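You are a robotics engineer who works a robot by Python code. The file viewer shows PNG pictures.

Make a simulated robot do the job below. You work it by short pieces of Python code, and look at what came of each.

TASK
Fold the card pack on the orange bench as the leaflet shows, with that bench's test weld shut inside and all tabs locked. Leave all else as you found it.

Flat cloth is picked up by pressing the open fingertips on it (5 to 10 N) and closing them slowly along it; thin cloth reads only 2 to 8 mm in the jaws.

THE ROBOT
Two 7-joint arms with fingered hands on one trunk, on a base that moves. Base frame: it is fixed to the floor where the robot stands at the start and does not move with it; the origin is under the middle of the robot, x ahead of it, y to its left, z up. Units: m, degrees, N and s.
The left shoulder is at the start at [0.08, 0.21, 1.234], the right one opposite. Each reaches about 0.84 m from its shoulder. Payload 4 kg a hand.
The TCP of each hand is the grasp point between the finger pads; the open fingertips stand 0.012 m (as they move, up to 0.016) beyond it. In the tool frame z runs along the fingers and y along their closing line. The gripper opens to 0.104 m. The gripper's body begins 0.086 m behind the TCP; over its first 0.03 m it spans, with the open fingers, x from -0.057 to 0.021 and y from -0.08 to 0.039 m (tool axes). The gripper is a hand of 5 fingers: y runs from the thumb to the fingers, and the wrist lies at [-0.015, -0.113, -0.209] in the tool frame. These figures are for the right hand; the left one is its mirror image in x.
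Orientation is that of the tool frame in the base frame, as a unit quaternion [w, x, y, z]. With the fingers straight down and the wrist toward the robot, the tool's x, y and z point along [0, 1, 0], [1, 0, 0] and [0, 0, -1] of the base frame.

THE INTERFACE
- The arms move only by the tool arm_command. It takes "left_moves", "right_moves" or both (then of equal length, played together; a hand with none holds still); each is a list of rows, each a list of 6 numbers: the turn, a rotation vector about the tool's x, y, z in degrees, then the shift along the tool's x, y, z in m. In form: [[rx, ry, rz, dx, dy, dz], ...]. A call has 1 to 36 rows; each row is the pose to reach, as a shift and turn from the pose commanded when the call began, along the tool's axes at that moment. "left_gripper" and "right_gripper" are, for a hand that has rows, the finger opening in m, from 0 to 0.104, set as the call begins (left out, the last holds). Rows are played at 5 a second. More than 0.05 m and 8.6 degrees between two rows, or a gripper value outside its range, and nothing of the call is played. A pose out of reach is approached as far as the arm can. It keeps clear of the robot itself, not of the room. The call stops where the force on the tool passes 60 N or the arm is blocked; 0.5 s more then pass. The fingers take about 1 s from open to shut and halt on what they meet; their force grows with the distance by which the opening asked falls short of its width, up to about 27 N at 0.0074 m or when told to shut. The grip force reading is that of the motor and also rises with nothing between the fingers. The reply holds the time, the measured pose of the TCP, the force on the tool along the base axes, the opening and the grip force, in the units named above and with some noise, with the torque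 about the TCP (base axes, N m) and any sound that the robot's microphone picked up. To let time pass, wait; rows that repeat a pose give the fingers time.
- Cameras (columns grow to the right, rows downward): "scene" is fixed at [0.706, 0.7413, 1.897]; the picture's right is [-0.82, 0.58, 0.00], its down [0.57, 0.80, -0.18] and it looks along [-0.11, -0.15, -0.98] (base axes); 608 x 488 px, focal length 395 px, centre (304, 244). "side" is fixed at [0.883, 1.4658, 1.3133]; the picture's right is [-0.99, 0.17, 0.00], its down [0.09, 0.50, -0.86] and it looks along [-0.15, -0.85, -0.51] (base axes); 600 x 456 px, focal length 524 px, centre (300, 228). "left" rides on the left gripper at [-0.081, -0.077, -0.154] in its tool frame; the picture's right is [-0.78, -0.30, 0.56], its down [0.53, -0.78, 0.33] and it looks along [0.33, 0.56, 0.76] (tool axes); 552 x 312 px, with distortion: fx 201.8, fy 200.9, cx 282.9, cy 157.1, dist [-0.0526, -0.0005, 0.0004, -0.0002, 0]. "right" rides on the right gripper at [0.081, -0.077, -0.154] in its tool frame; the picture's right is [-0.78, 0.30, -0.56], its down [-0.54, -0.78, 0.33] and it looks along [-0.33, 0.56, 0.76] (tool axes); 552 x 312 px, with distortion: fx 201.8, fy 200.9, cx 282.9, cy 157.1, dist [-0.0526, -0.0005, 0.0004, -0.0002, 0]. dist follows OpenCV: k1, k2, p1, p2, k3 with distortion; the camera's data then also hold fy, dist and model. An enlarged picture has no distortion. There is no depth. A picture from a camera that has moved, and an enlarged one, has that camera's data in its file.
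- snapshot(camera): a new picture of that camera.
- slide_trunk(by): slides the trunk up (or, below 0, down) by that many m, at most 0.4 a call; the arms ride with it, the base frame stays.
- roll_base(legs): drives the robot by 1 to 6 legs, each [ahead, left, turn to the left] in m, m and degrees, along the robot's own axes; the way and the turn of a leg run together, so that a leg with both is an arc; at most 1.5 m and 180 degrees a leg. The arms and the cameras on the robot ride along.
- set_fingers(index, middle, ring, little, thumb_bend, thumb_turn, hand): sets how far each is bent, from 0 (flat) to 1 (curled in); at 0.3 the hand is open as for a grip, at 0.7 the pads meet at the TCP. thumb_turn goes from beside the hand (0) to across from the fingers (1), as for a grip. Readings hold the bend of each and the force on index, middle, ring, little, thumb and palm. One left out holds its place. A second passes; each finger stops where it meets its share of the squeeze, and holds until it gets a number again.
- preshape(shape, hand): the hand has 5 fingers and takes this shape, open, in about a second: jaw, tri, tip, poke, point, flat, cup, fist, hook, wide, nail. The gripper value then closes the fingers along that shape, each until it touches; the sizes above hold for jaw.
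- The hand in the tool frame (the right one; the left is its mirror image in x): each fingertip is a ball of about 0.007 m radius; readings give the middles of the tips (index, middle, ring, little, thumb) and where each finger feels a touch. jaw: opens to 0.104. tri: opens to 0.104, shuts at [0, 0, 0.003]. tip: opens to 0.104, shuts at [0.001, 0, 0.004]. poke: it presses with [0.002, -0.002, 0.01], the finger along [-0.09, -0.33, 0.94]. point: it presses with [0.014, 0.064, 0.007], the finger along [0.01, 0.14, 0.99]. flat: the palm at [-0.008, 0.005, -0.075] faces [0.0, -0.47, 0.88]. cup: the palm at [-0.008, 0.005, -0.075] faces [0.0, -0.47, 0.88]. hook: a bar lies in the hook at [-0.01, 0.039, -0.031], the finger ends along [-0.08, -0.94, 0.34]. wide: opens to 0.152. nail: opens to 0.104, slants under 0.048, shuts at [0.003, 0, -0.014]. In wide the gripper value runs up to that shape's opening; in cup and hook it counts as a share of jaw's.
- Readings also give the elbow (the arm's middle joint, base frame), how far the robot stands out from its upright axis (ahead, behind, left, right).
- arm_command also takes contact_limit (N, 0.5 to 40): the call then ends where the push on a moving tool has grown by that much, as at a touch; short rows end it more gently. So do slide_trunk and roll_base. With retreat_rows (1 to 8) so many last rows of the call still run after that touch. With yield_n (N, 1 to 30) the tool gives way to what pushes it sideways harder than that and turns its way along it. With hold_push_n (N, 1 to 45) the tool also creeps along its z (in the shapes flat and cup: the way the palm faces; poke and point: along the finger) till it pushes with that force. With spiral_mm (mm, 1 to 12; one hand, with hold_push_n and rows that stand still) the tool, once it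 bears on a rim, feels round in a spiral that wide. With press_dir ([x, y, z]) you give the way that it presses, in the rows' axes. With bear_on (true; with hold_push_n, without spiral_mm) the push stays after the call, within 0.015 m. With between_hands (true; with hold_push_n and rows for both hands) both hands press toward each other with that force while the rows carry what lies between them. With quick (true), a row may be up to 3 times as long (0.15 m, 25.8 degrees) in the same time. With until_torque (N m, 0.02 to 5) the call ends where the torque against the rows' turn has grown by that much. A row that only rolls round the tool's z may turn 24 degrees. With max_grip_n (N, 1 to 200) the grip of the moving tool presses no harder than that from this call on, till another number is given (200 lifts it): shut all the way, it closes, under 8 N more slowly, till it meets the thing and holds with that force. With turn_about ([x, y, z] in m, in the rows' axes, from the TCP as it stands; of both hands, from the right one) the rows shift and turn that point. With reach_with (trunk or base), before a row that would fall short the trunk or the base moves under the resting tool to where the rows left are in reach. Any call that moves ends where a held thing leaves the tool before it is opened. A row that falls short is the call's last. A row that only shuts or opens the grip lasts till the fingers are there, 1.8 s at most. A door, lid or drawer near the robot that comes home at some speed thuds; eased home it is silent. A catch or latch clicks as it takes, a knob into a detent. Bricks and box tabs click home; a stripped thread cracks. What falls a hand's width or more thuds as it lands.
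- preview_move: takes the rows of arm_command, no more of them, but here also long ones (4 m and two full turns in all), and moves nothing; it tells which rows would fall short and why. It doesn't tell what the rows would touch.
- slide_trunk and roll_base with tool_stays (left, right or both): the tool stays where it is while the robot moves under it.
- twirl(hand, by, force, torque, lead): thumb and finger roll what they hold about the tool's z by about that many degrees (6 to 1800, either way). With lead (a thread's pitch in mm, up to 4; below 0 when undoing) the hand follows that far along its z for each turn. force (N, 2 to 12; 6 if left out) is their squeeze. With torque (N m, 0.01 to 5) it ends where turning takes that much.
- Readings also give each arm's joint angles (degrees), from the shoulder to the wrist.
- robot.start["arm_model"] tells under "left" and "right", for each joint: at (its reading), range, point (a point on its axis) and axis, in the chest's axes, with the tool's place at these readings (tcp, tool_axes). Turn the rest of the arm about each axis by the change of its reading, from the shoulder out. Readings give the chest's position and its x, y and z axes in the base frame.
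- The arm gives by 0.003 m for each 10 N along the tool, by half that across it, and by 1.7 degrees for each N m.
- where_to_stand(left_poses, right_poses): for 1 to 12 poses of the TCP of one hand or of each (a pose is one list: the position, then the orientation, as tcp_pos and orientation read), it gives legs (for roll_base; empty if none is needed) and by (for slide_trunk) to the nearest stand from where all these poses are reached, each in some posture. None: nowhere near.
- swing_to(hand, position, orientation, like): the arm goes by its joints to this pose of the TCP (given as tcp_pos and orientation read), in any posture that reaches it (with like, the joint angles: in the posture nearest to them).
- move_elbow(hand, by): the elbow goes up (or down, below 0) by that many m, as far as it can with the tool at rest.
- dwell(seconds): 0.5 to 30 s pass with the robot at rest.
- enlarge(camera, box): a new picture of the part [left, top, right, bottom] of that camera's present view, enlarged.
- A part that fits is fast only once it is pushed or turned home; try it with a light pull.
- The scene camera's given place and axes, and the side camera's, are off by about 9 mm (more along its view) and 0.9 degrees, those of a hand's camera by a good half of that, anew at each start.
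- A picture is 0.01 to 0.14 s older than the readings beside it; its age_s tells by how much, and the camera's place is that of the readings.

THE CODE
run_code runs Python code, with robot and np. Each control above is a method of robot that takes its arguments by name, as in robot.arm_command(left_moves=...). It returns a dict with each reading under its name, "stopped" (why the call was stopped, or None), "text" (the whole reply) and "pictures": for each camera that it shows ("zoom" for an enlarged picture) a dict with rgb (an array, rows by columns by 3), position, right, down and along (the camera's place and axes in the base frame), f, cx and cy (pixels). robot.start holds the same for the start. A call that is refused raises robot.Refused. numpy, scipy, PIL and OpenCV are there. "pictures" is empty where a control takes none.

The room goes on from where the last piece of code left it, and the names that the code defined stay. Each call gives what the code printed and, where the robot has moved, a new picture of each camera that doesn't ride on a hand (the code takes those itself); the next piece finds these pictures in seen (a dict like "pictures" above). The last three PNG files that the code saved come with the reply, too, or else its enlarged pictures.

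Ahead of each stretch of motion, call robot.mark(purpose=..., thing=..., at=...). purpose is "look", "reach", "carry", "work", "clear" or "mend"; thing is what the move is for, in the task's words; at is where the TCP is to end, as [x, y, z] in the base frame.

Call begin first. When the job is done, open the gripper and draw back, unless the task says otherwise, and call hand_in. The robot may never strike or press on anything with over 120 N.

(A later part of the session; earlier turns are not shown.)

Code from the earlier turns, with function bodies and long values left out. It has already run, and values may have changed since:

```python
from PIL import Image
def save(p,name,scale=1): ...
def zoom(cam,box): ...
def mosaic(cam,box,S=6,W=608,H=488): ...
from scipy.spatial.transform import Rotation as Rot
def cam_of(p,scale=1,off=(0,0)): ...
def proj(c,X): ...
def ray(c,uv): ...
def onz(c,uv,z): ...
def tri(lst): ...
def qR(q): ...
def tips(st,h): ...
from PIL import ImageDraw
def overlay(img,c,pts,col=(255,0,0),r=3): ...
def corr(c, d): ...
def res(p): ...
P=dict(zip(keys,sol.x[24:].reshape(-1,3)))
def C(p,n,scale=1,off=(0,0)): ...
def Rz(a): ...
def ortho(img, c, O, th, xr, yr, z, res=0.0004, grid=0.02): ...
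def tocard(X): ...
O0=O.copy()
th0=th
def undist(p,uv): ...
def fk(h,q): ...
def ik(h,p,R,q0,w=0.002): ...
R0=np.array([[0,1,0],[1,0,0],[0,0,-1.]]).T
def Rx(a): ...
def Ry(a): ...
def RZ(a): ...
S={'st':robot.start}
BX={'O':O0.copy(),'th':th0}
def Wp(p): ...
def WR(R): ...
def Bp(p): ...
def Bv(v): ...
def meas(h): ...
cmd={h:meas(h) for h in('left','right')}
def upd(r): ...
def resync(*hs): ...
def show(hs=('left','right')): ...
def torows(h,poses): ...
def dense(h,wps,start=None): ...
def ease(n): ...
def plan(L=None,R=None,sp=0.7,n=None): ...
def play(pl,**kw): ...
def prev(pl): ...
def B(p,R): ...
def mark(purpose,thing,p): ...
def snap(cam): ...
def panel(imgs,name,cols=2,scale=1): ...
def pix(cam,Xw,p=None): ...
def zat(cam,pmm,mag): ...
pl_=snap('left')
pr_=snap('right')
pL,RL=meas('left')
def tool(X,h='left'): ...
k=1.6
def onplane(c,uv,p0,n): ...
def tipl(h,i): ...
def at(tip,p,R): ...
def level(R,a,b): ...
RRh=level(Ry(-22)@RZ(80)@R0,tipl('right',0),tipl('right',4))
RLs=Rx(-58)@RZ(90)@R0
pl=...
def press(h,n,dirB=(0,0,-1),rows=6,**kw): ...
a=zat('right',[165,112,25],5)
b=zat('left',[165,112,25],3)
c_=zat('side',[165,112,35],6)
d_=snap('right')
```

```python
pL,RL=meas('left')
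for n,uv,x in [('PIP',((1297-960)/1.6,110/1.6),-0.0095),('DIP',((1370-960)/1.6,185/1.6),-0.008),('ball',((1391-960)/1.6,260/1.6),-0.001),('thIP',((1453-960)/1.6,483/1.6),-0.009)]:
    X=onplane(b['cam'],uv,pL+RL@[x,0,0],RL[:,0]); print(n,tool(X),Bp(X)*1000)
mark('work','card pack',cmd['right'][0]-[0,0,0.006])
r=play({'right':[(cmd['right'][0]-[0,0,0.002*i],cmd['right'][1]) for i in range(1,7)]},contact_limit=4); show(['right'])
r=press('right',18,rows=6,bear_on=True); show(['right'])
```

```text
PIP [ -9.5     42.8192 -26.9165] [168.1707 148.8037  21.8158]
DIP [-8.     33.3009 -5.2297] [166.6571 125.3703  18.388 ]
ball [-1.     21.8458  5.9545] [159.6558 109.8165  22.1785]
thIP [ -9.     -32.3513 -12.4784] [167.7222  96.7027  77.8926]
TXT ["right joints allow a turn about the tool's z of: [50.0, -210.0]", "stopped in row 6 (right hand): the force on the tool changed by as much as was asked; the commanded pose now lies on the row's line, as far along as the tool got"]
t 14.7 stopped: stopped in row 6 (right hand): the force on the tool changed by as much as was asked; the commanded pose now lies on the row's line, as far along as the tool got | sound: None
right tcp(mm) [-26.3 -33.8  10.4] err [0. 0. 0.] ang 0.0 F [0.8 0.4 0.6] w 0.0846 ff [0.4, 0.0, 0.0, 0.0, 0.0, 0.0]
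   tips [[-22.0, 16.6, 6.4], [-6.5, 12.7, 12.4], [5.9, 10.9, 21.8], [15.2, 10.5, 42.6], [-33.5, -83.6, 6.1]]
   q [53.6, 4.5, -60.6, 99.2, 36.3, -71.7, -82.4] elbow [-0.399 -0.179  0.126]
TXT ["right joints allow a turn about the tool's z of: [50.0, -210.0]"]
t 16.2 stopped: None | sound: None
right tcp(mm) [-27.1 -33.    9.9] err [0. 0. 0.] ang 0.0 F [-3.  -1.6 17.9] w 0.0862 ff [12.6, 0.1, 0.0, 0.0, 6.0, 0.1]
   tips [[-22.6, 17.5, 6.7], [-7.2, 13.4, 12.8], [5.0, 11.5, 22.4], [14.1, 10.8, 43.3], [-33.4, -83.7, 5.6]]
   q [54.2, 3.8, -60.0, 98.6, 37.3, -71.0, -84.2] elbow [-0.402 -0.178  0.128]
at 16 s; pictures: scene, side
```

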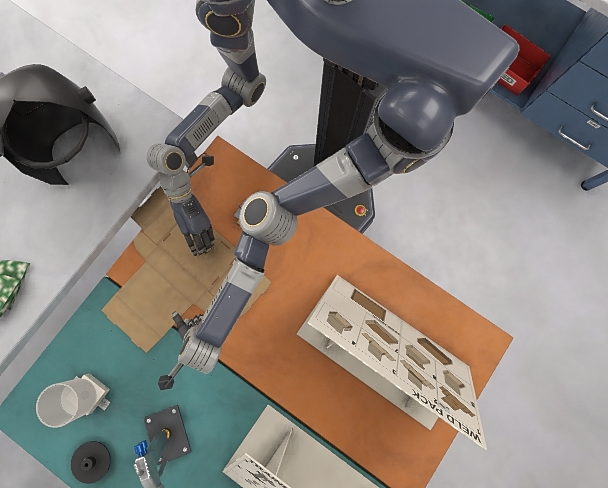

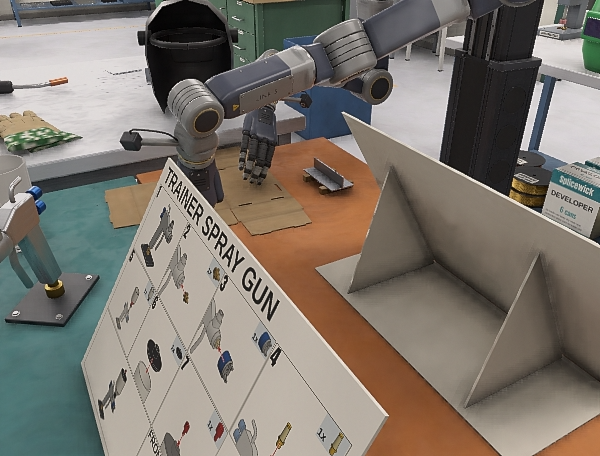

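```python
for uv in [(1350,338),(1600,182),(1843,32)]:
    print(Bp(onz(b['cam'],((uv[0]-960)/1.6,uv[1]/1.6),BX['O'][2]))*1000)
RLs=Rx(-35)@RZ(90)@R0
TI=tipl('left',0)
pl=plan(L=[at(TI,[163,99,11],RLs)],sp=0.6); prev(pl)
mark('reach','card pack',at(TI,[163,99,6],RLs)[0])
r=play(pl); show(['left'])
r=play({'left':[(cmd['left'][0]-[0,0,0.001*i],cmd['left'][1]) for i in range(1,9)]},contact_limit=2); show()
b=zat('left',[163,92,3],5); panel([b],'v.png',scale=2)
```

```text
[123.8149  86.5929   0.    ]
[200.6263  86.038    0.    ]
[261.413   85.2674   0.    ]
every row is in reach
left fingertips at the last pose, as now bent (base frame): [[0.956, 0.563, 0.817], [0.946, 0.568, 0.874], [0.929, 0.567, 0.882], [0.917, 0.566, 0.887], [0.965, 0.527, 0.844]]
TXT ["left joints allow a turn about the tool's z of: [150.0, 0.0]"]
t 18.6 stopped: None | sound: None
left tcp(mm) [161.2  81.4  27.6] err [-0.9 -1.3  0.4] ang 0.3 F [ 0.1  0.3 -0.1] w 0.032 ff [0.0, 0.1, 0.1, 0.0, 0.0, 0.0]
   tips [[162.1, 97.7, 11.4], [152.3, 105.8, 68.0], [136.8, 107.3, 76.6], [124.7, 109.8, 82.1], [160.5, 60.9, 38.5]]
   q [-24.8, 67.4, 55.1, 21.1, -52.1, -80.7, 97.7] elbow [-0.15   0.134  0.304]
TXT ["left joints allow a turn about the tool's z of: [150.0, 0.0]"]
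t 20.7 stopped: None | sound: None
left tcp(mm) [160.9  81.6  20.9] err [-1.2 -1.1  1.7] ang 0.3 F [ 0.1 -0.5 -0.7] w 0.032 ff [0.0, 0.0, 0.0, 0.0, 0.1, 0.1]
   tips [[161.8, 97.8, 4.7], [152.0, 106.0, 61.3], [136.5, 107.5, 69.9], [124.4, 110.0, 75.4], [160.2, 61.1, 31.8]]
   q [-24.0, 67.2, 54.9, 19.3, -52.1, -79.4, 98.5] elbow [-0.152  0.135  0.303]
right tcp(mm) [-26.9 -32.9  10.3] err [0.2 0.  0.4] ang 0.3 F [-1.9 -2.1 17.7] w 0.086 ff [13.2, 0.1, 0.1, 0.0, 5.7, 0.1]
   tips [[-22.6, 17.5, 7.2], [-7.2, 13.6, 13.3], [5.0, 11.6, 22.8], [14.1, 10.9, 43.7], [-33.5, -83.8, 4.9]]
   q [54.2, 3.8, -59.9, 98.6, 37.5, -71.1, -84.4] elbow [-0.402 -0.178  0.128]
at 21 s; pictures: scene, side, v.png
```

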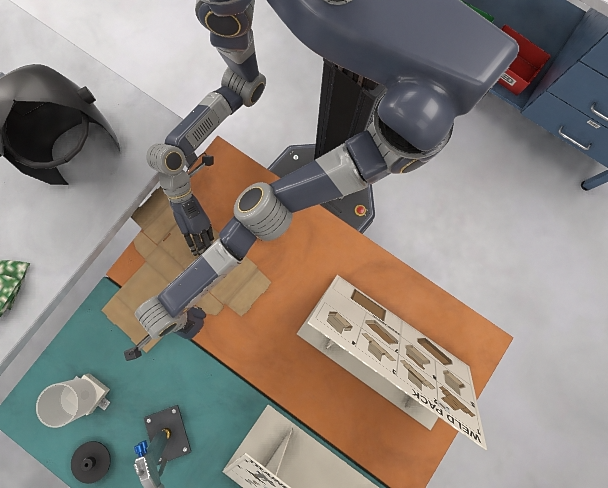

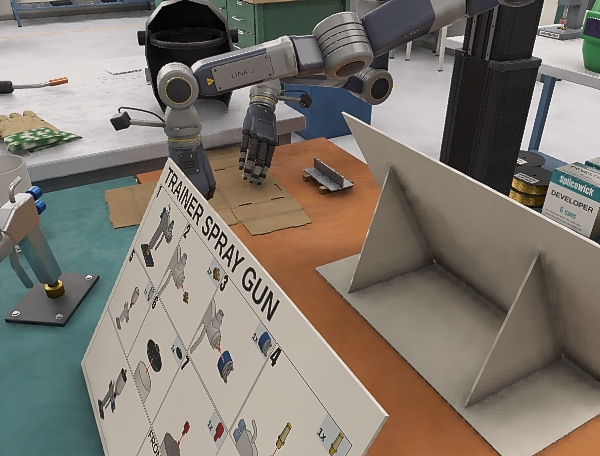

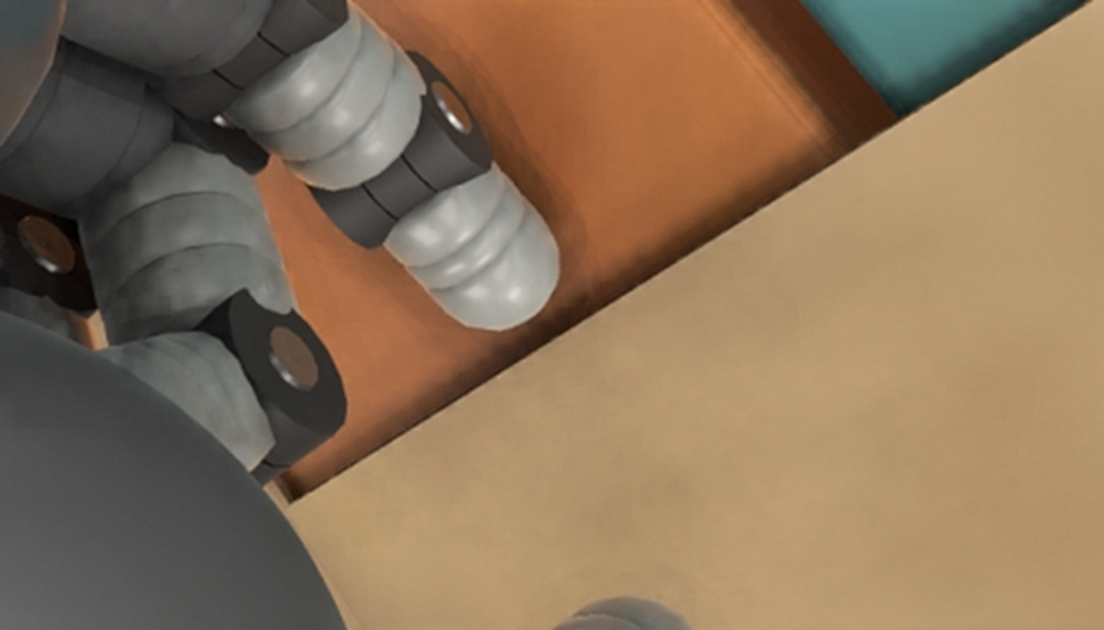

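```python
def felt(h='left'):
    s=S['st']; print({k:v for k,v in s.items() if k.startswith(h) and ('touch' in k or 'torque' in k or 'mean' in k)})
mark('work','card pack lid',at(TI,[163,91,4],RLs)[0])
r=press('left',3,rows=5); show(['left']); print(r['text'])
```

```text
TXT ["left joints allow a turn about the tool's z of: [150.0, 0.0]"]
t 22.2 stopped: None | sound: None
left tcp(mm) [160.   81.6  18. ] err [0. 0. 0.] ang 0.0 F [-0.8 -0.2  4.2] w 0.03 ff [3.5, 0.0, 0.0, 0.0, 0.0, 0.0]
   tips [[161.0, 95.3, 3.2], [151.0, 105.9, 58.5], [135.6, 107.3, 67.1], [123.5, 109.8, 72.6], [159.4, 61.1, 28.9]]
   q [-23.6, 67.2, 54.7, 18.3, -52.1, -78.8, 99.0] elbow [-0.148  0.138  0.302]
time: 22.2
left_tcp_pos: [0.9589, 0.5468, 0.8226]
left_orientation: [0.035, -0.116, 0.946, -0.299]
left_ft_force: [-0.7, -0.4, 4.2]
left_mean force: [-0.51, 0.46, 1.82]
left_torque: [0.04, 0.06, 0.0]
left_grip_width: 0.03
left_grasp_force: 0.1
left_shape: tip
left_bend: [0.59, 0.93, 0.95, 0.96, 0.57, 1.0]
left_finger forces: [3.5, 0.0, 0.0, 0.0, 0.0, 0.0]
left_fingertips: [[-0.001, 0.0197, 0.0042], [0.0091, -0.0034, -0.0471], [0.0246, -0.0071, -0.0549], [0.0367, -0.0082, -0.0608], [0.0007, -0.0231, 0.0029]]
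left_touch: [[-0.0025, 0.022, 0.0117], -, -, -, -]
left_joint angles: [-23.6, 67.2, 54.7, 18.3, -52.1, -78.8, 99.0]
left_elbow: [0.6464, 0.5277, 1.1071]
right_tcp_pos: [0.8049, 0.3909, 0.8148]
right_orientation: [0.193, -0.035, 0.98, 0.03]
right_ft_force: [-0.4, -0.8, 17.4]
right_mean force: [-0.78, -0.84, 16.98]
right_still pressing with: 18
right_torque: [0.48, 0.1, 0.06]
right_grip_width: 0.0856
right_grasp_force: 0.1
right_shape: jaw
right_bend: [0.37, 0.37, 0.37, 0.37, 0.37, 0.98]
right_finger forces: [13.2, 0.0, 0.0, 0.0, 6.2, 0.1]
right_fingertips: [[0.0056, 0.0503, 0.0035], [-0.0114, 0.0491, 0.0038], [-0.0265, 0.0496, -0.0003], [-0.0428, 0.0513, -0.0161], [-0.0003, -0.0515, 0.0034]]
right_touch: [[0.0097, 0.0554, 0.0099], -, -, -, [0.0015, -0.0523, 0.0089]]
right_joint angles: [54.1, 3.9, -60.0, 98.6, 37.3, -70.9, -84.2]
right_elbow: [0.4761, 0.1597, 0.9322]
left joints allow a turn about the tool's z of: [150.0, 0.0]
trunk travel left (down, up): [-0.609, 0.231]
robot x, y, heading: [0.3525, 0.3688, 13.9]
stands out: [0.661, 0.27, 0.295, 0.301]
chest position: [0.3522, 0.3676, 1.2339]
chest axes: [[0.9711, 0.2385, -0.0004], [-0.2385, 0.9711, 0.0003], [0.0004, -0.0002, 1.0]]
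at 22 s; pictures: scene, side
```

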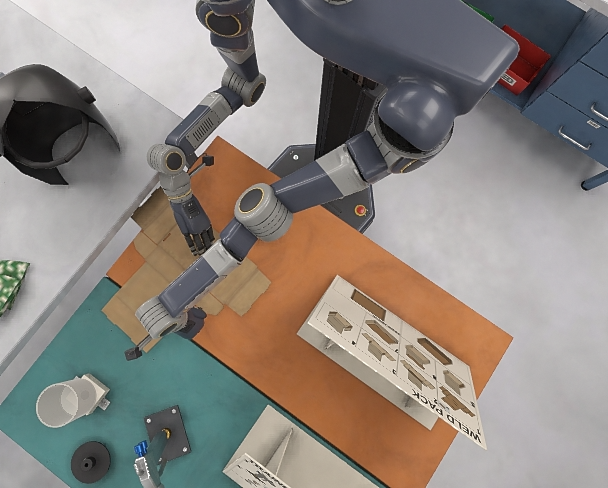

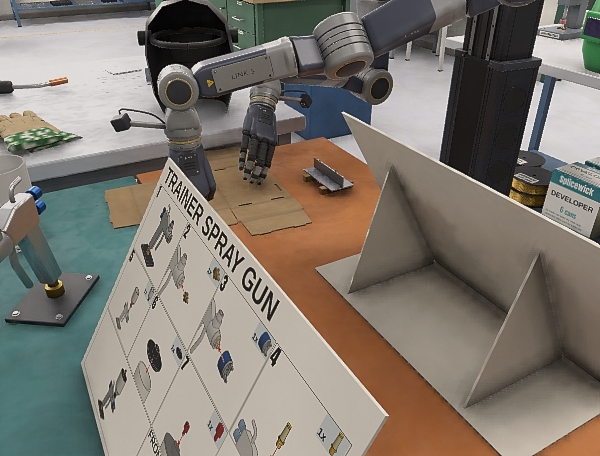

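```python
def line(h,d,n,R=None):
    p,Rc=cmd[h]; dw=Rz(BX['th'])@np.array(d,float)/1000
    return [(p+dw*i/n,Rc) for i in range(1,n+1)]
def pdir(h,dirB):
    d=cmd[h][1].T@(Rz(BX['th'])@np.array(dirB,float)); return [float(x) for x in d/np.linalg.norm(d)]
def touch(h):
    for l in S['st']['text'].split('\n'):
        if l.startswith(h+'_touch') or l.startswith(h+'_mean') or l.startswith(h+'_fingertips') or l.startswith(h+'_torque'): print('  ',l[:150])
ps=line('left',[0,-6,0],4); ps+=[ps[-1]]*2
r=play({'left':ps},hold_push_n=3,press_dir=pdir('left',(0,0,-1))); show(); touch('left')
b=zat('left',[163,92,3],5); panel([b],'v.png',scale=2)
```

```text
TXT ["left joints allow a turn about the tool's z of: [150.0, 0.0]"]
t 23.7 stopped: None | sound: None
left tcp(mm) [162.1  77.7  20.1] err [0. 0. 0.] ang 0.0 F [-0.5  0.5  5.1] w 0.0314 ff [4.6, 0.1, 0.1, 0.0, 0.0, 0.0]
   tips [[162.0, 94.9, 3.8], [154.0, 101.1, 61.1], [137.4, 103.1, 69.2], [125.3, 105.6, 74.6], [161.5, 57.1, 30.9]]
   q [-23.8, 67.6, 54.4, 17.5, -52.2, -78.8, 99.9] elbow [-0.149  0.139  0.305]
right tcp(mm) [-26.6 -32.8  10.2] err [0.5 0.2 0.3] ang 0.0 F [-0.2  0.  17.6] w 0.0851 ff [11.8, 0.0, 0.0, 0.1, 7.2, 0.0]
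   tips [[-22.2, 17.7, 7.0], [-6.8, 13.6, 13.1], [5.5, 11.7, 22.7], [14.5, 11.0, 43.6], [-33.5, -83.6, 4.9]]
   q [54.1, 3.9, -59.9, 98.5, 37.4, -70.9, -84.1] elbow [-0.402 -0.178  0.128]
   left_mean force: [-0.46, 1.09, 4.31]
   left_torque: [0.12, 0.01, -0.01]
   left_fingertips: [[0.0001, 0.0234, 0.0035], [0.008, -0.0042, -0.0471], [0.0246, -0.0071, -0.0549], [0.0367, -0.0082, -0.0608], [0.0007, -0.0231, 0.002
   left_touch: [[-0.0028, 0.0243, 0.0117], -, -, -, -]
at 24 s; pictures: scene, side, v.png
```

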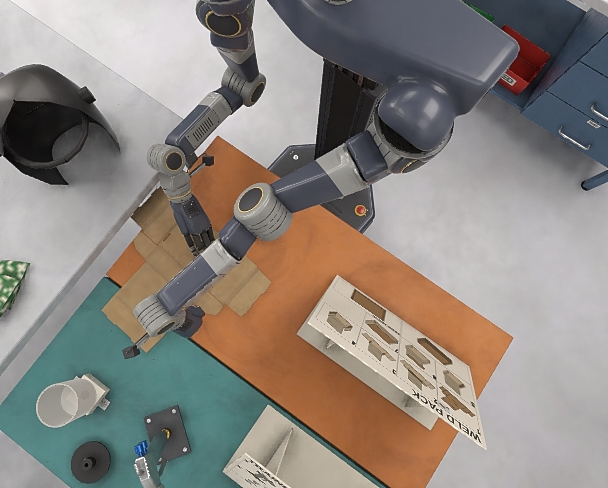

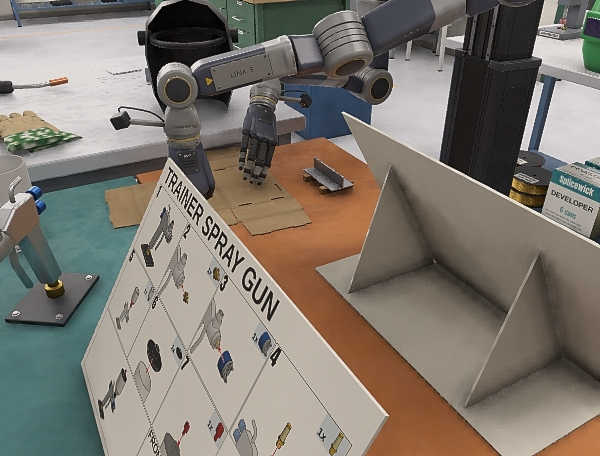

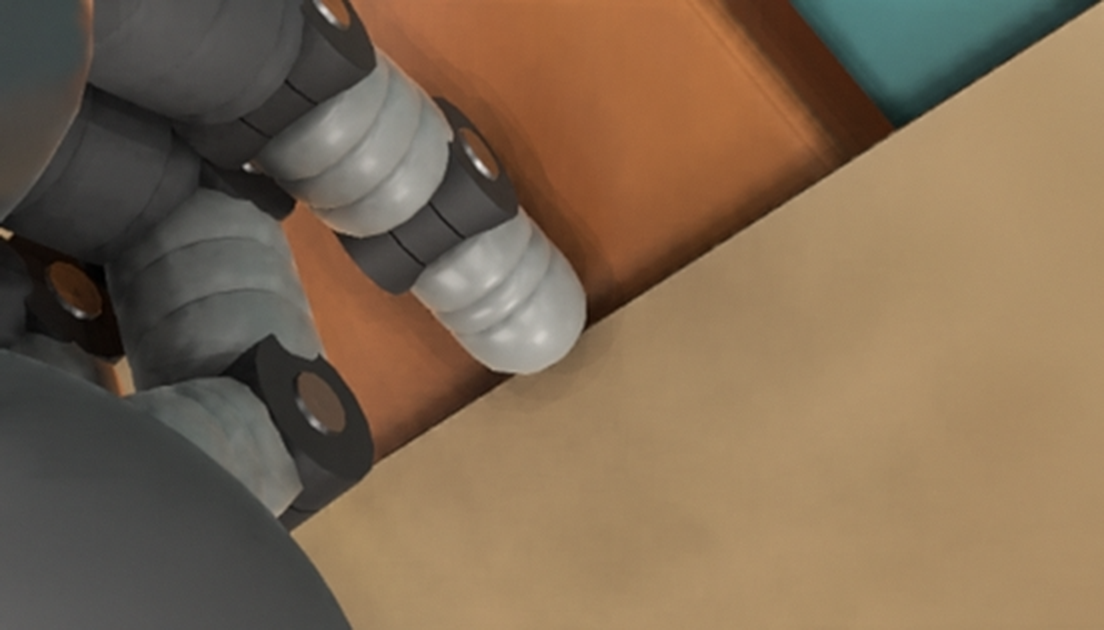

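```python
ps=line('left',[0,-6,0],4); ps+=[ps[-1]]*2
r=play({'left':ps},hold_push_n=3,press_dir=pdir('left',(0,0,-1))); show(); touch('left')
b=zat('left',[163,88,3],5); c_=zat('side',[270,85,0],8); panel([b,c_],'v.png',scale=1.6)
```

```text
TXT ["left joints allow a turn about the tool's z of: [150.0, 0.0]"]
t 25.4 stopped: None | sound: None
left tcp(mm) [161.2  72.5  20.5] err [0. 0. 0.] ang 0.0 F [0.6 3.6 2.3] w 0.0345 ff [4.2, 0.1, 0.0, 0.1, 0.0, 0.0]
   tips [[160.8, 90.5, 3.3], [153.3, 95.9, 61.5], [136.7, 98.0, 69.7], [124.6, 100.4, 75.2], [160.5, 51.9, 31.3]]
   q [-23.7, 68.2, 54.1, 16.2, -52.4, -78.6, 101.1] elbow [-0.149  0.137  0.308]
right tcp(mm) [-26.5 -32.6  10.2] err [0.6 0.4 0.3] ang 0.0 F [-0.9 -1.3 17.2] w 0.0847 ff [13.1, 0.0, 0.1, 0.0, 7.9, 0.0]
   tips [[-22.0, 17.8, 7.0], [-6.6, 13.8, 13.1], [5.6, 11.8, 22.7], [14.7, 11.1, 43.6], [-33.4, -83.5, 4.9]]
   q [54.1, 3.9, -59.9, 98.6, 37.4, -70.9, -84.2] elbow [-0.402 -0.178  0.128]
   left_mean force: [-0.98, 3.51, 2.43]
   left_torque: [0.13, 0.07, -0.01]
   left_fingertips: [[0.0003, 0.0246, 0.0038], [0.008, -0.0042, -0.0471], [0.0246, -0.0071, -0.0549], [0.0367, -0.0082, -0.0608], [0.0007, -0.0231, 0.002
   left_touch: [[0.0006, 0.0249, 0.0099], -, -, -, -]
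at 25 s; pictures: scene, side, v.png
```

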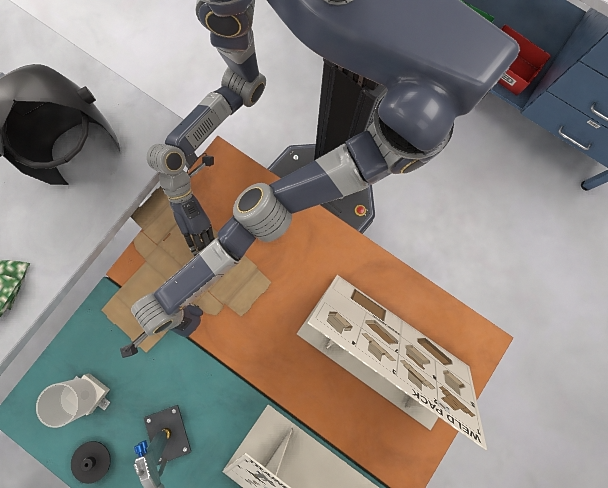

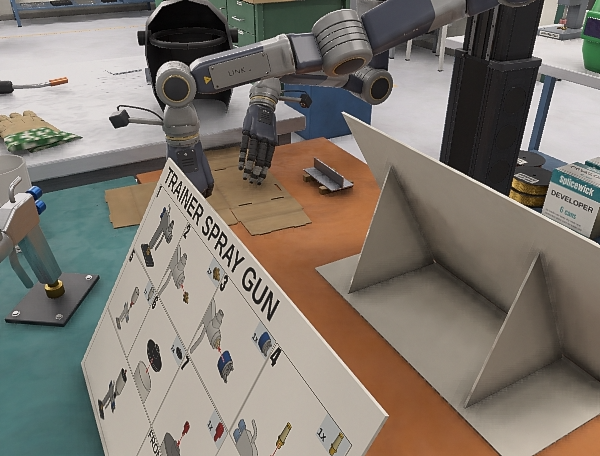

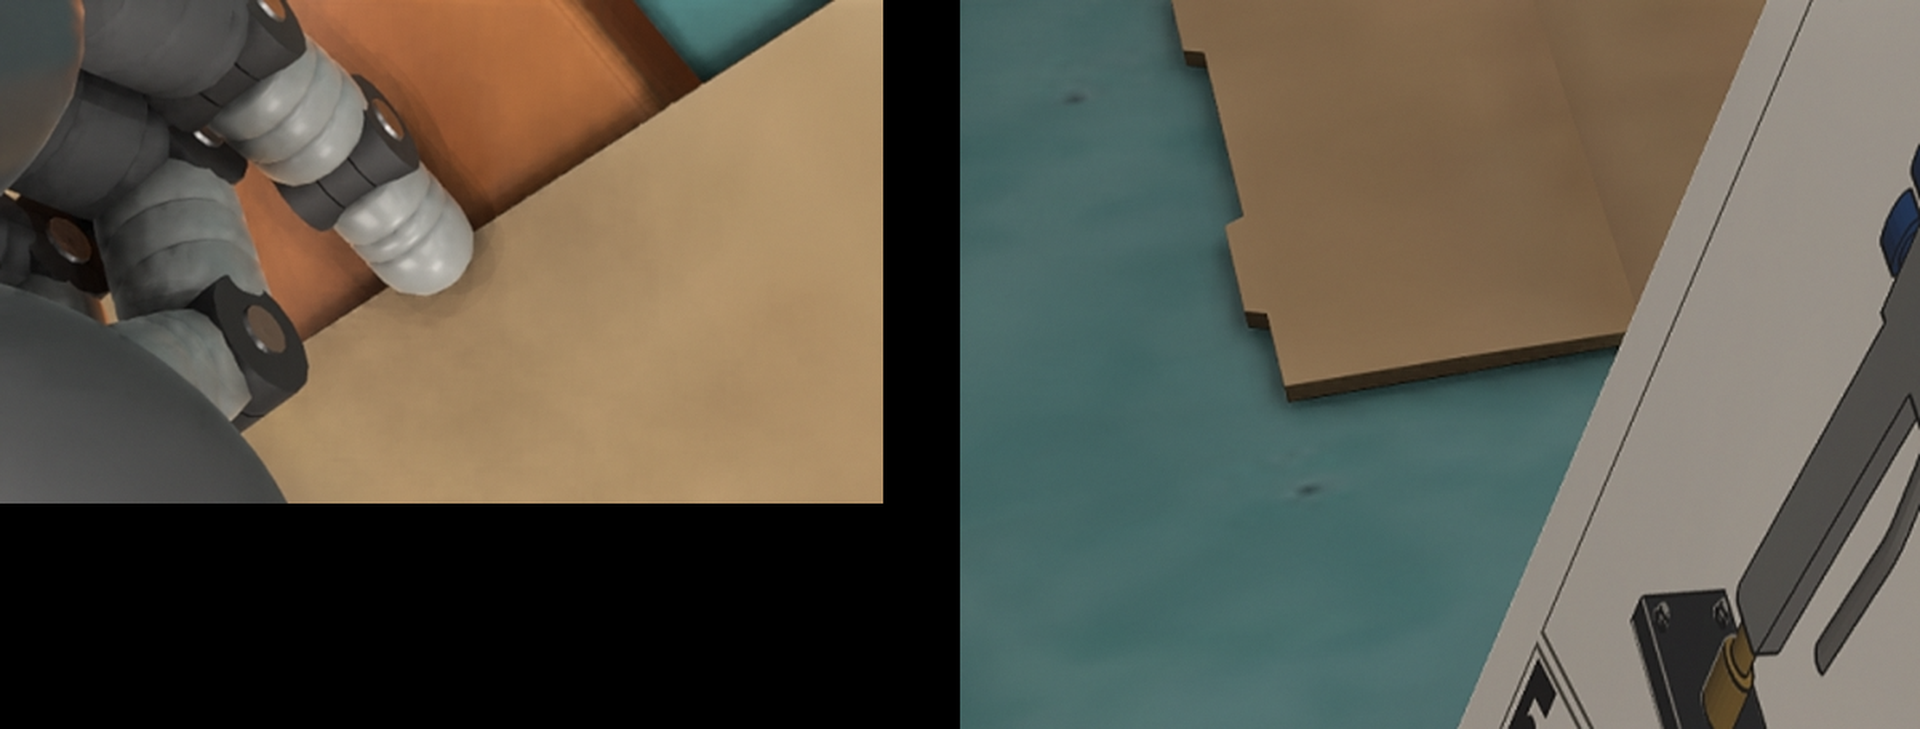

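```python
def curB(h):
    p,R=cmd[h]; return Bp(p)*1000, Rz(BX['th']).T@R
def about(pose,c,Rr,d=(0,0,0)):
    p,R=pose; c=np.array(c,float); return (c+Rr@(p-c)+np.array(d,float),Rr@R)
HB=np.array([66.5,0,-1.5])
p0=curB('left'); cpt=np.array([161,87.5,-2.0])
ps=[]
for tl,a in [(4,0.2),(8,0.7),(12,1.6),(16,3),(19,5),(22,7.5),(22,7.5)]:
    q=about(p0,cpt,Rx(-tl)); q=about(q,HB,Ry(-a)); ps.append(B(*q))
mark('work','card pack lid',ps[-1][0])
r=play({'left':ps},hold_push_n=4.5,press_dir=pdir('left',(0,-1,0))); show(); touch('left')
b=zat('left',[163,88,12],4); c_=zat('side',[270,85,10],5); panel([b,c_],'v.png',scale=1.6)
```

```text
TXT ["left joints allow a turn about the tool's z of: [130.0, -30.0]"]
t 27.3 stopped: None | sound: None
left tcp(mm) [156.9  73.5  36.2] err [0. 0. 0.] ang 0.0 F [ 0.5 -0.4 -0.1] w 0.0306 ff [0.1, 0.0, 0.0, 0.0, 0.0, 0.0]
   tips [[159.5, 81.2, 16.7], [145.2, 110.7, 64.1], [127.9, 115.7, 68.6], [115.4, 120.1, 71.1], [153.8, 58.5, 53.7]]
   q [-29.2, 60.1, 67.2, 42.7, -32.4, -78.9, 75.1] elbow [-0.178  0.121  0.271]
right tcp(mm) [-26.6 -34.3   9.7] err [ 0.5 -1.4 -0.2] ang 0.5 F [-1.2 -0.9 18. ] w 0.0851 ff [11.6, 0.1, 0.0, 0.1, 10.0, 0.1]
   tips [[-21.2, 14.0, 5.4], [-6.4, 11.9, 12.4], [5.8, 9.9, 21.9], [15.0, 9.3, 42.7], [-34.6, -84.3, 4.5]]
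   q [54.0, 3.7, -60.0, 98.8, 36.7, -70.9, -83.7] elbow [-0.401 -0.175  0.131]
   left_torque: [-0.02, 0.0, 0.03]
   left_fingertips: [[0.0, 0.0206, 0.0043], [0.008, -0.0042, -0.0471], [0.0246, -0.0071, -0.0549], [0.0367, -0.0082, -0.0608], [0.0007, -0.0231, 0.0029]]
at 27 s; pictures: scene, side, v.png
```

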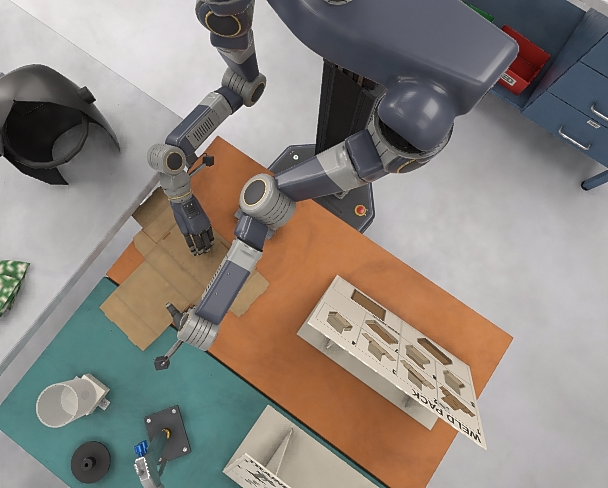

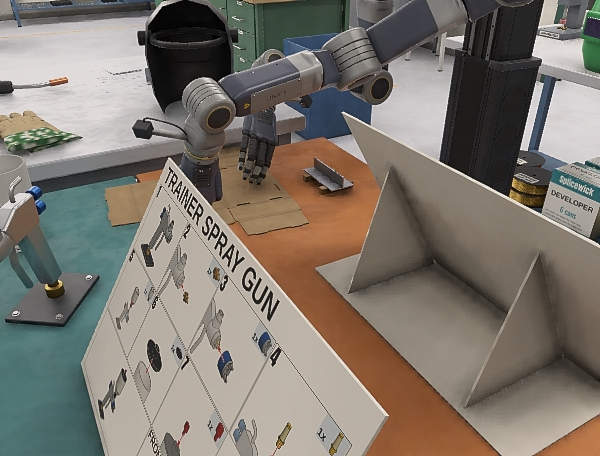

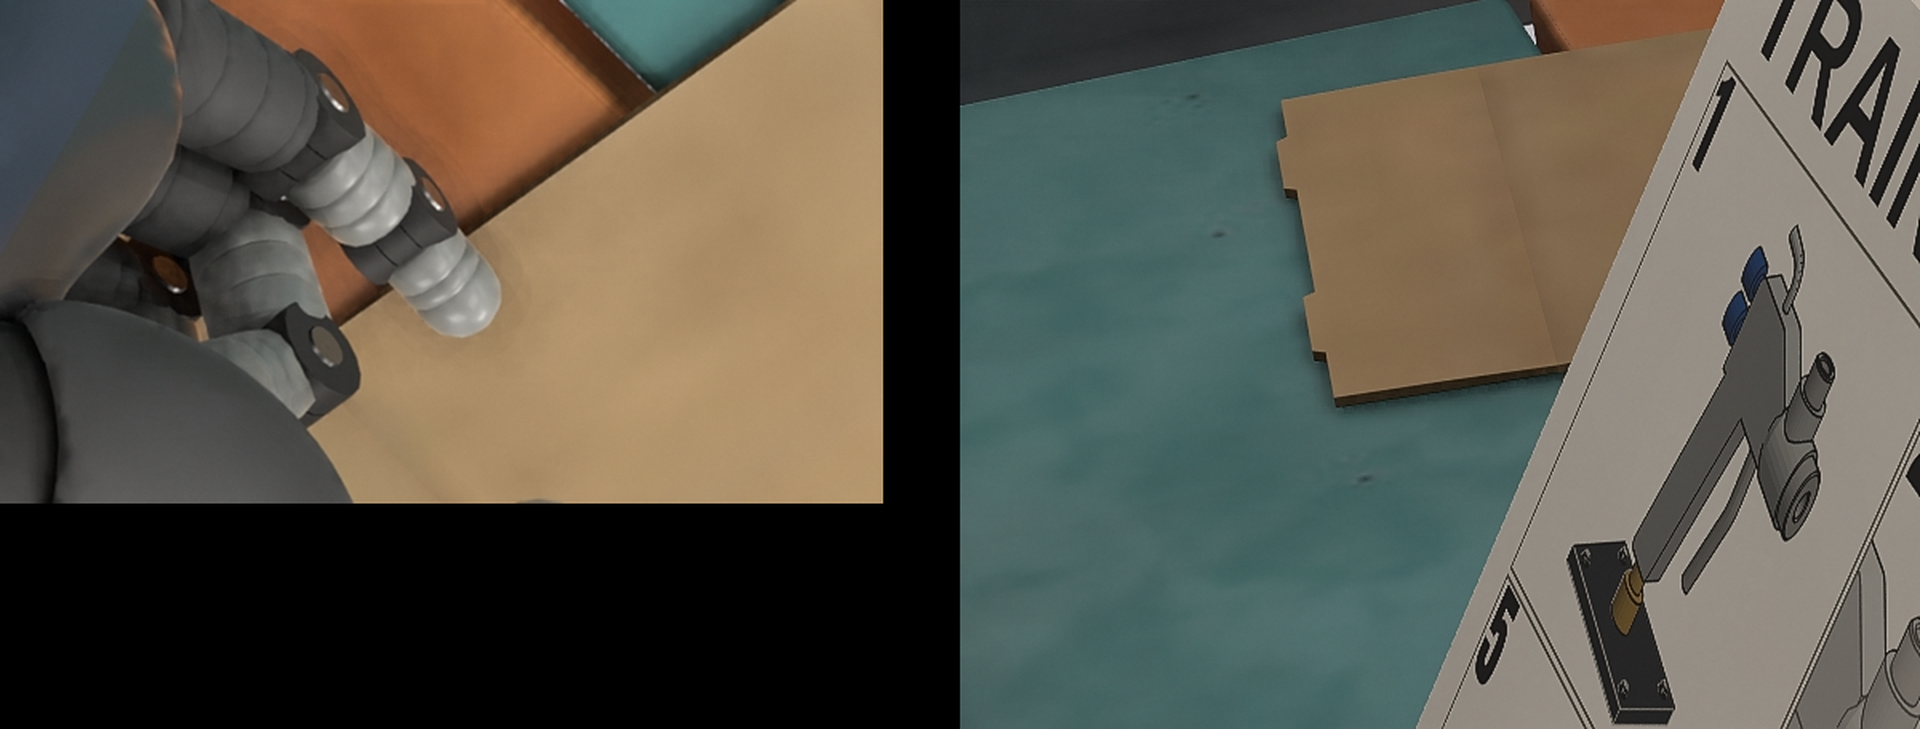

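```python
F0={'O':O0.copy(),'th':th0}          # fixed work frame = BX (kept), blank pose is BK within it
BK={'x':0.,'y':0.,'a':0.}
ANG=dict(back=0,lid=0,flap=0,earL=0,earR=0,wL=0,sL=0,iL=0,wR=0,sR=0,iR=0)
def T4(R=np.eye(3),t=(0,0,0)): M=np.eye(4); M[:3,:3]=R; M[:3,3]=t; return M
def hinge(p,R): p=np.array(p,float); return T4(R,p-R@p)
def ap(M,X): return np.asarray(X,float)@M[:3,:3].T+M[:3,3]
def frames(A=None,K=None):
    A={**ANG,**(A or {})}; K=K or BK; zz=-1.35
    M={'base':T4(RZ(K['a']),(K['x'],K['y'],K.get('z',0)))@hinge((K.get('px',0),K.get('py',0),-2.7),Rx(K.get('rx',0))@Ry(K.get('ry',0)))}
    M['back']=M['base']@hinge((66.5,0,zz),Ry(-A['back'])); M['lid']=M['back']@hinge((119.5,0,zz),Ry(-A['lid'])); M['flap']=M['lid']@hinge((239.5,0,zz),Ry(-A['flap']))
    for n,s in(('L',1),('R',-1)):
        M['ear'+n]=M['back']@hinge((0,s*95.5,zz),Rx(s*A['ear'+n])); M['w'+n]=M['base']@hinge((0,s*99,zz),Rx(s*A['w'+n]))
        M['s'+n]=M['w'+n]@hinge((0,s*152,zz),Rx(s*A['s'+n])); M['i'+n]=M['s'+n]@hinge((0,s*158.8,zz),Rx(s*A['i'+n]))
    return M
POLY={'base':[(-66.5,-99),(66.5,-99),(66.5,99),(-66.5,99)],'back':[(66.5,-95.5),(119.5,-95.5),(119.5,95.5),(66.5,95.5)],'lid':[(119.5,-87.3),(239.5,-87.3),(239.5,87.3),(119.5,87.3)],
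 'flap':[(239.5,-87),(291,-84.2),(291,-60.5),(294.2,-59),(294.2,-31),(291,-29.5),(291,29.5),(294.2,31),(294.2,59),(291,60.5),(291,84.2),(239.5,87)]}
for n,s in(('L',1),('R',-1)):
    POLY['ear'+n]=[(x,s*y) for x,y in[(69.3,95.5),(117.5,95.5),(114.7,132.6),(101.6,157),(73.5,157),(69.3,152.6)]]
    POLY['w'+n]=[(x,s*y) for x,y in[(-66.5,99),(66.5,99),(67.7,104),(67.7,152),(-67.7,152),(-67.7,104)]]
    POLY['s'+n]=[(x,s*y) for x,y in[(-64,152),(64,152),(63.5,158.8),(-63.5,158.8)]]
    POLY['i'+n]=[(x,s*y) for x,y in[(-63.5,158.8),(63.5,158.8),(60.6,209),(47.5,209),(46,212),(24.5,212),(23,209),(-23,209),(-24.5,212),(-46,212),(-47.5,209),(-60.6,209)]]
SLOTS=[[(x-14,y-1.9),(x+14,y-1.9),(x+14,y+1.9),(x-14,y+1.9)] for x in(-35.1,35.1) for y in(-92,92)]+[[(-56.5,y-16.6),(-52.3,y-16.6),(-52.3,y+16.6),(-56.5,y+16.6)] for y in(-45,45)]
def p3(poly,z=0): return np.c_[np.array(poly,float),np.full(len(poly),z)]
def Wm(X): return (np.asarray(X,float)/1000)@Rz(BX['th']).T+BX['O']
def drawcard(z,A=None,K=None,scale=1.6,col=(0,255,255),zz=0,extra=None):
    im=Image.fromarray(np.asarray(z['rgb'])); im=im.resize((int(im.width*scale),int(im.height*scale)),Image.LANCZOS); d=ImageDraw.Draw(im,'RGBA'); M=frames(A,K); c=z['cam']
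    for k,poly in list(POLY.items())+[('base',s) for s in SLOTS]:
        X=Wm(ap(M[k],p3(poly,zz)))
        for i in range(len(X)):
            a_,b_=X[i],X[(i+1)%len(X)]
            if min(((a_-c['pos'])@c['R'][2]),((b_-c['pos'])@c['R'][2]))>0.01:
                d.line([tuple(proj(c,a_)*scale),tuple(proj(c,b_)*scale)],fill=col+(150,),width=1)
    if extra is not None:
        for x,y,zc,r_ in extra:
            X=Wm([x,y,zc]); dep=(X-c['pos'])@c['R'][2]
            if dep>0.02: u,v=proj(c,X)*scale; rr=r_/1000*c['f']/dep*scale; d.ellipse([u-rr,v-rr,u+rr,v+rr],outline=(255,0,0,170))
    return im
def finger_chain(tip,base,L):
    d=np.array(tip[1:])-np.array(base[1:]); D=np.linalg.norm(d)
    ph=np.linspace(0,2.2,221); e=L[0]+L[1]*np.exp(1j*ph)+L[2]*np.exp(1.62j*ph); i=np.argmin(abs(abs(e)-D))
    a0=np.arctan2(-d[0],d[1])-np.angle(e[i]); pts=[np.array(base[1:],float)]
    for l,a in zip(L,[a0,a0+ph[i],a0+1.62*ph[i]]): pts.append(pts[-1]+l*np.array([-np.sin(a),np.cos(a)]))
    xs=np.interp([0,L[0],L[0]+L[1],sum(L)],[0,sum(L)],[base[0],tip[0]]); P_=np.c_[xs,np.array(pts)]; P_[-1]=tip; return P_
def hand_spheres(h,tp=None):
    tp=np.array(S['st'][h+'_fingertips'] if tp is None else tp,float)*1000; m=1 if h=='right' else -1; tp=tp*[m,1,1]
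    sp=[(-15,-113,-209,52,'wrist'),(-15,-85,-172,36,'flange'),(-15,-60,-139,35,'flange'),(86,-86,-166,24,'cam'),(50,-90,-175,10,'cam')]
    for x in(-42,-17,8):
        for y,z in((-35,-118),(-8,-102),(20,-88)): sp.append((x,y,z,16,'palm'))
    for i,(b_,L) in enumerate([((12,25,-85),(52,24.8,17)),((-8,27,-83),(52,28,17)),((-27,23,-85),(50,27,17)),((-45,14,-92),(46,21,16))]):
        P_=finger_chain(tp[i],b_,L)
        for j,(n,r_) in enumerate(((5,9),(3,8),(2,7.3))):
            for u in np.arange(1,n+1)/n: sp.append((*(P_[j]+u*(P_[j+1]-P_[j])),7 if(j==2 and u==1) else r_,'f%d'%i+('tip' if j==2 else '')))
    cb=np.array([6,-32,-105.]); t=tp[4]; D=np.linalg.norm(t-cb); l1,l2=89.,23.
    u=(t-cb)/D; n=np.array([0,-1.,0]); n-=u*(n@u); n/=np.linalg.norm(n); a_=min(l1,(l1*l1-l2*l2+D*D)/(2*D)); ip=cb+u*a_+n*np.sqrt(max(0,l1*l1-a_*a_))
    for u_,r_ in((0,17),(.2,17),(.4,15),(.6,11),(.8,10),(1,9.5)): sp.append((*(cb+u_*(ip-cb)),r_,'thumb'))
    sp.append((*((ip+t)/2),8,'thtip')); sp.append((*t,7.3,'thtip'))
    X=np.array([s[:4] for s in sp],float); X[:,0]*=m
    return X,[s[4] for s in sp]
def placed(h,pose=None,tp=None):
    X,n=hand_spheres(h,tp)
    if pose is None: p,R=meas(h); pose=(Bp(p)*1000,Rz(BX['th']).T@R)
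    return np.c_[X[:,:3]@pose[1].T+pose[0],X[:,3]],n
z1=zat('scene',[60,0,0],2.6); z2=zat('side',[100,0,60],2.2); z3=zat('right',[0,0,0],1.0)
ex=np.r_[placed('left')[0],placed('right')[0]]
panel([drawcard(z1,extra=ex),drawcard(z2,extra=ex),drawcard(zat('left',[150,60,20],1.5),extra=placed('left')[0]),drawcard(z3,extra=placed('left')[0])],'v.png')
```

```text
at 27 s; pictures: v.png
```

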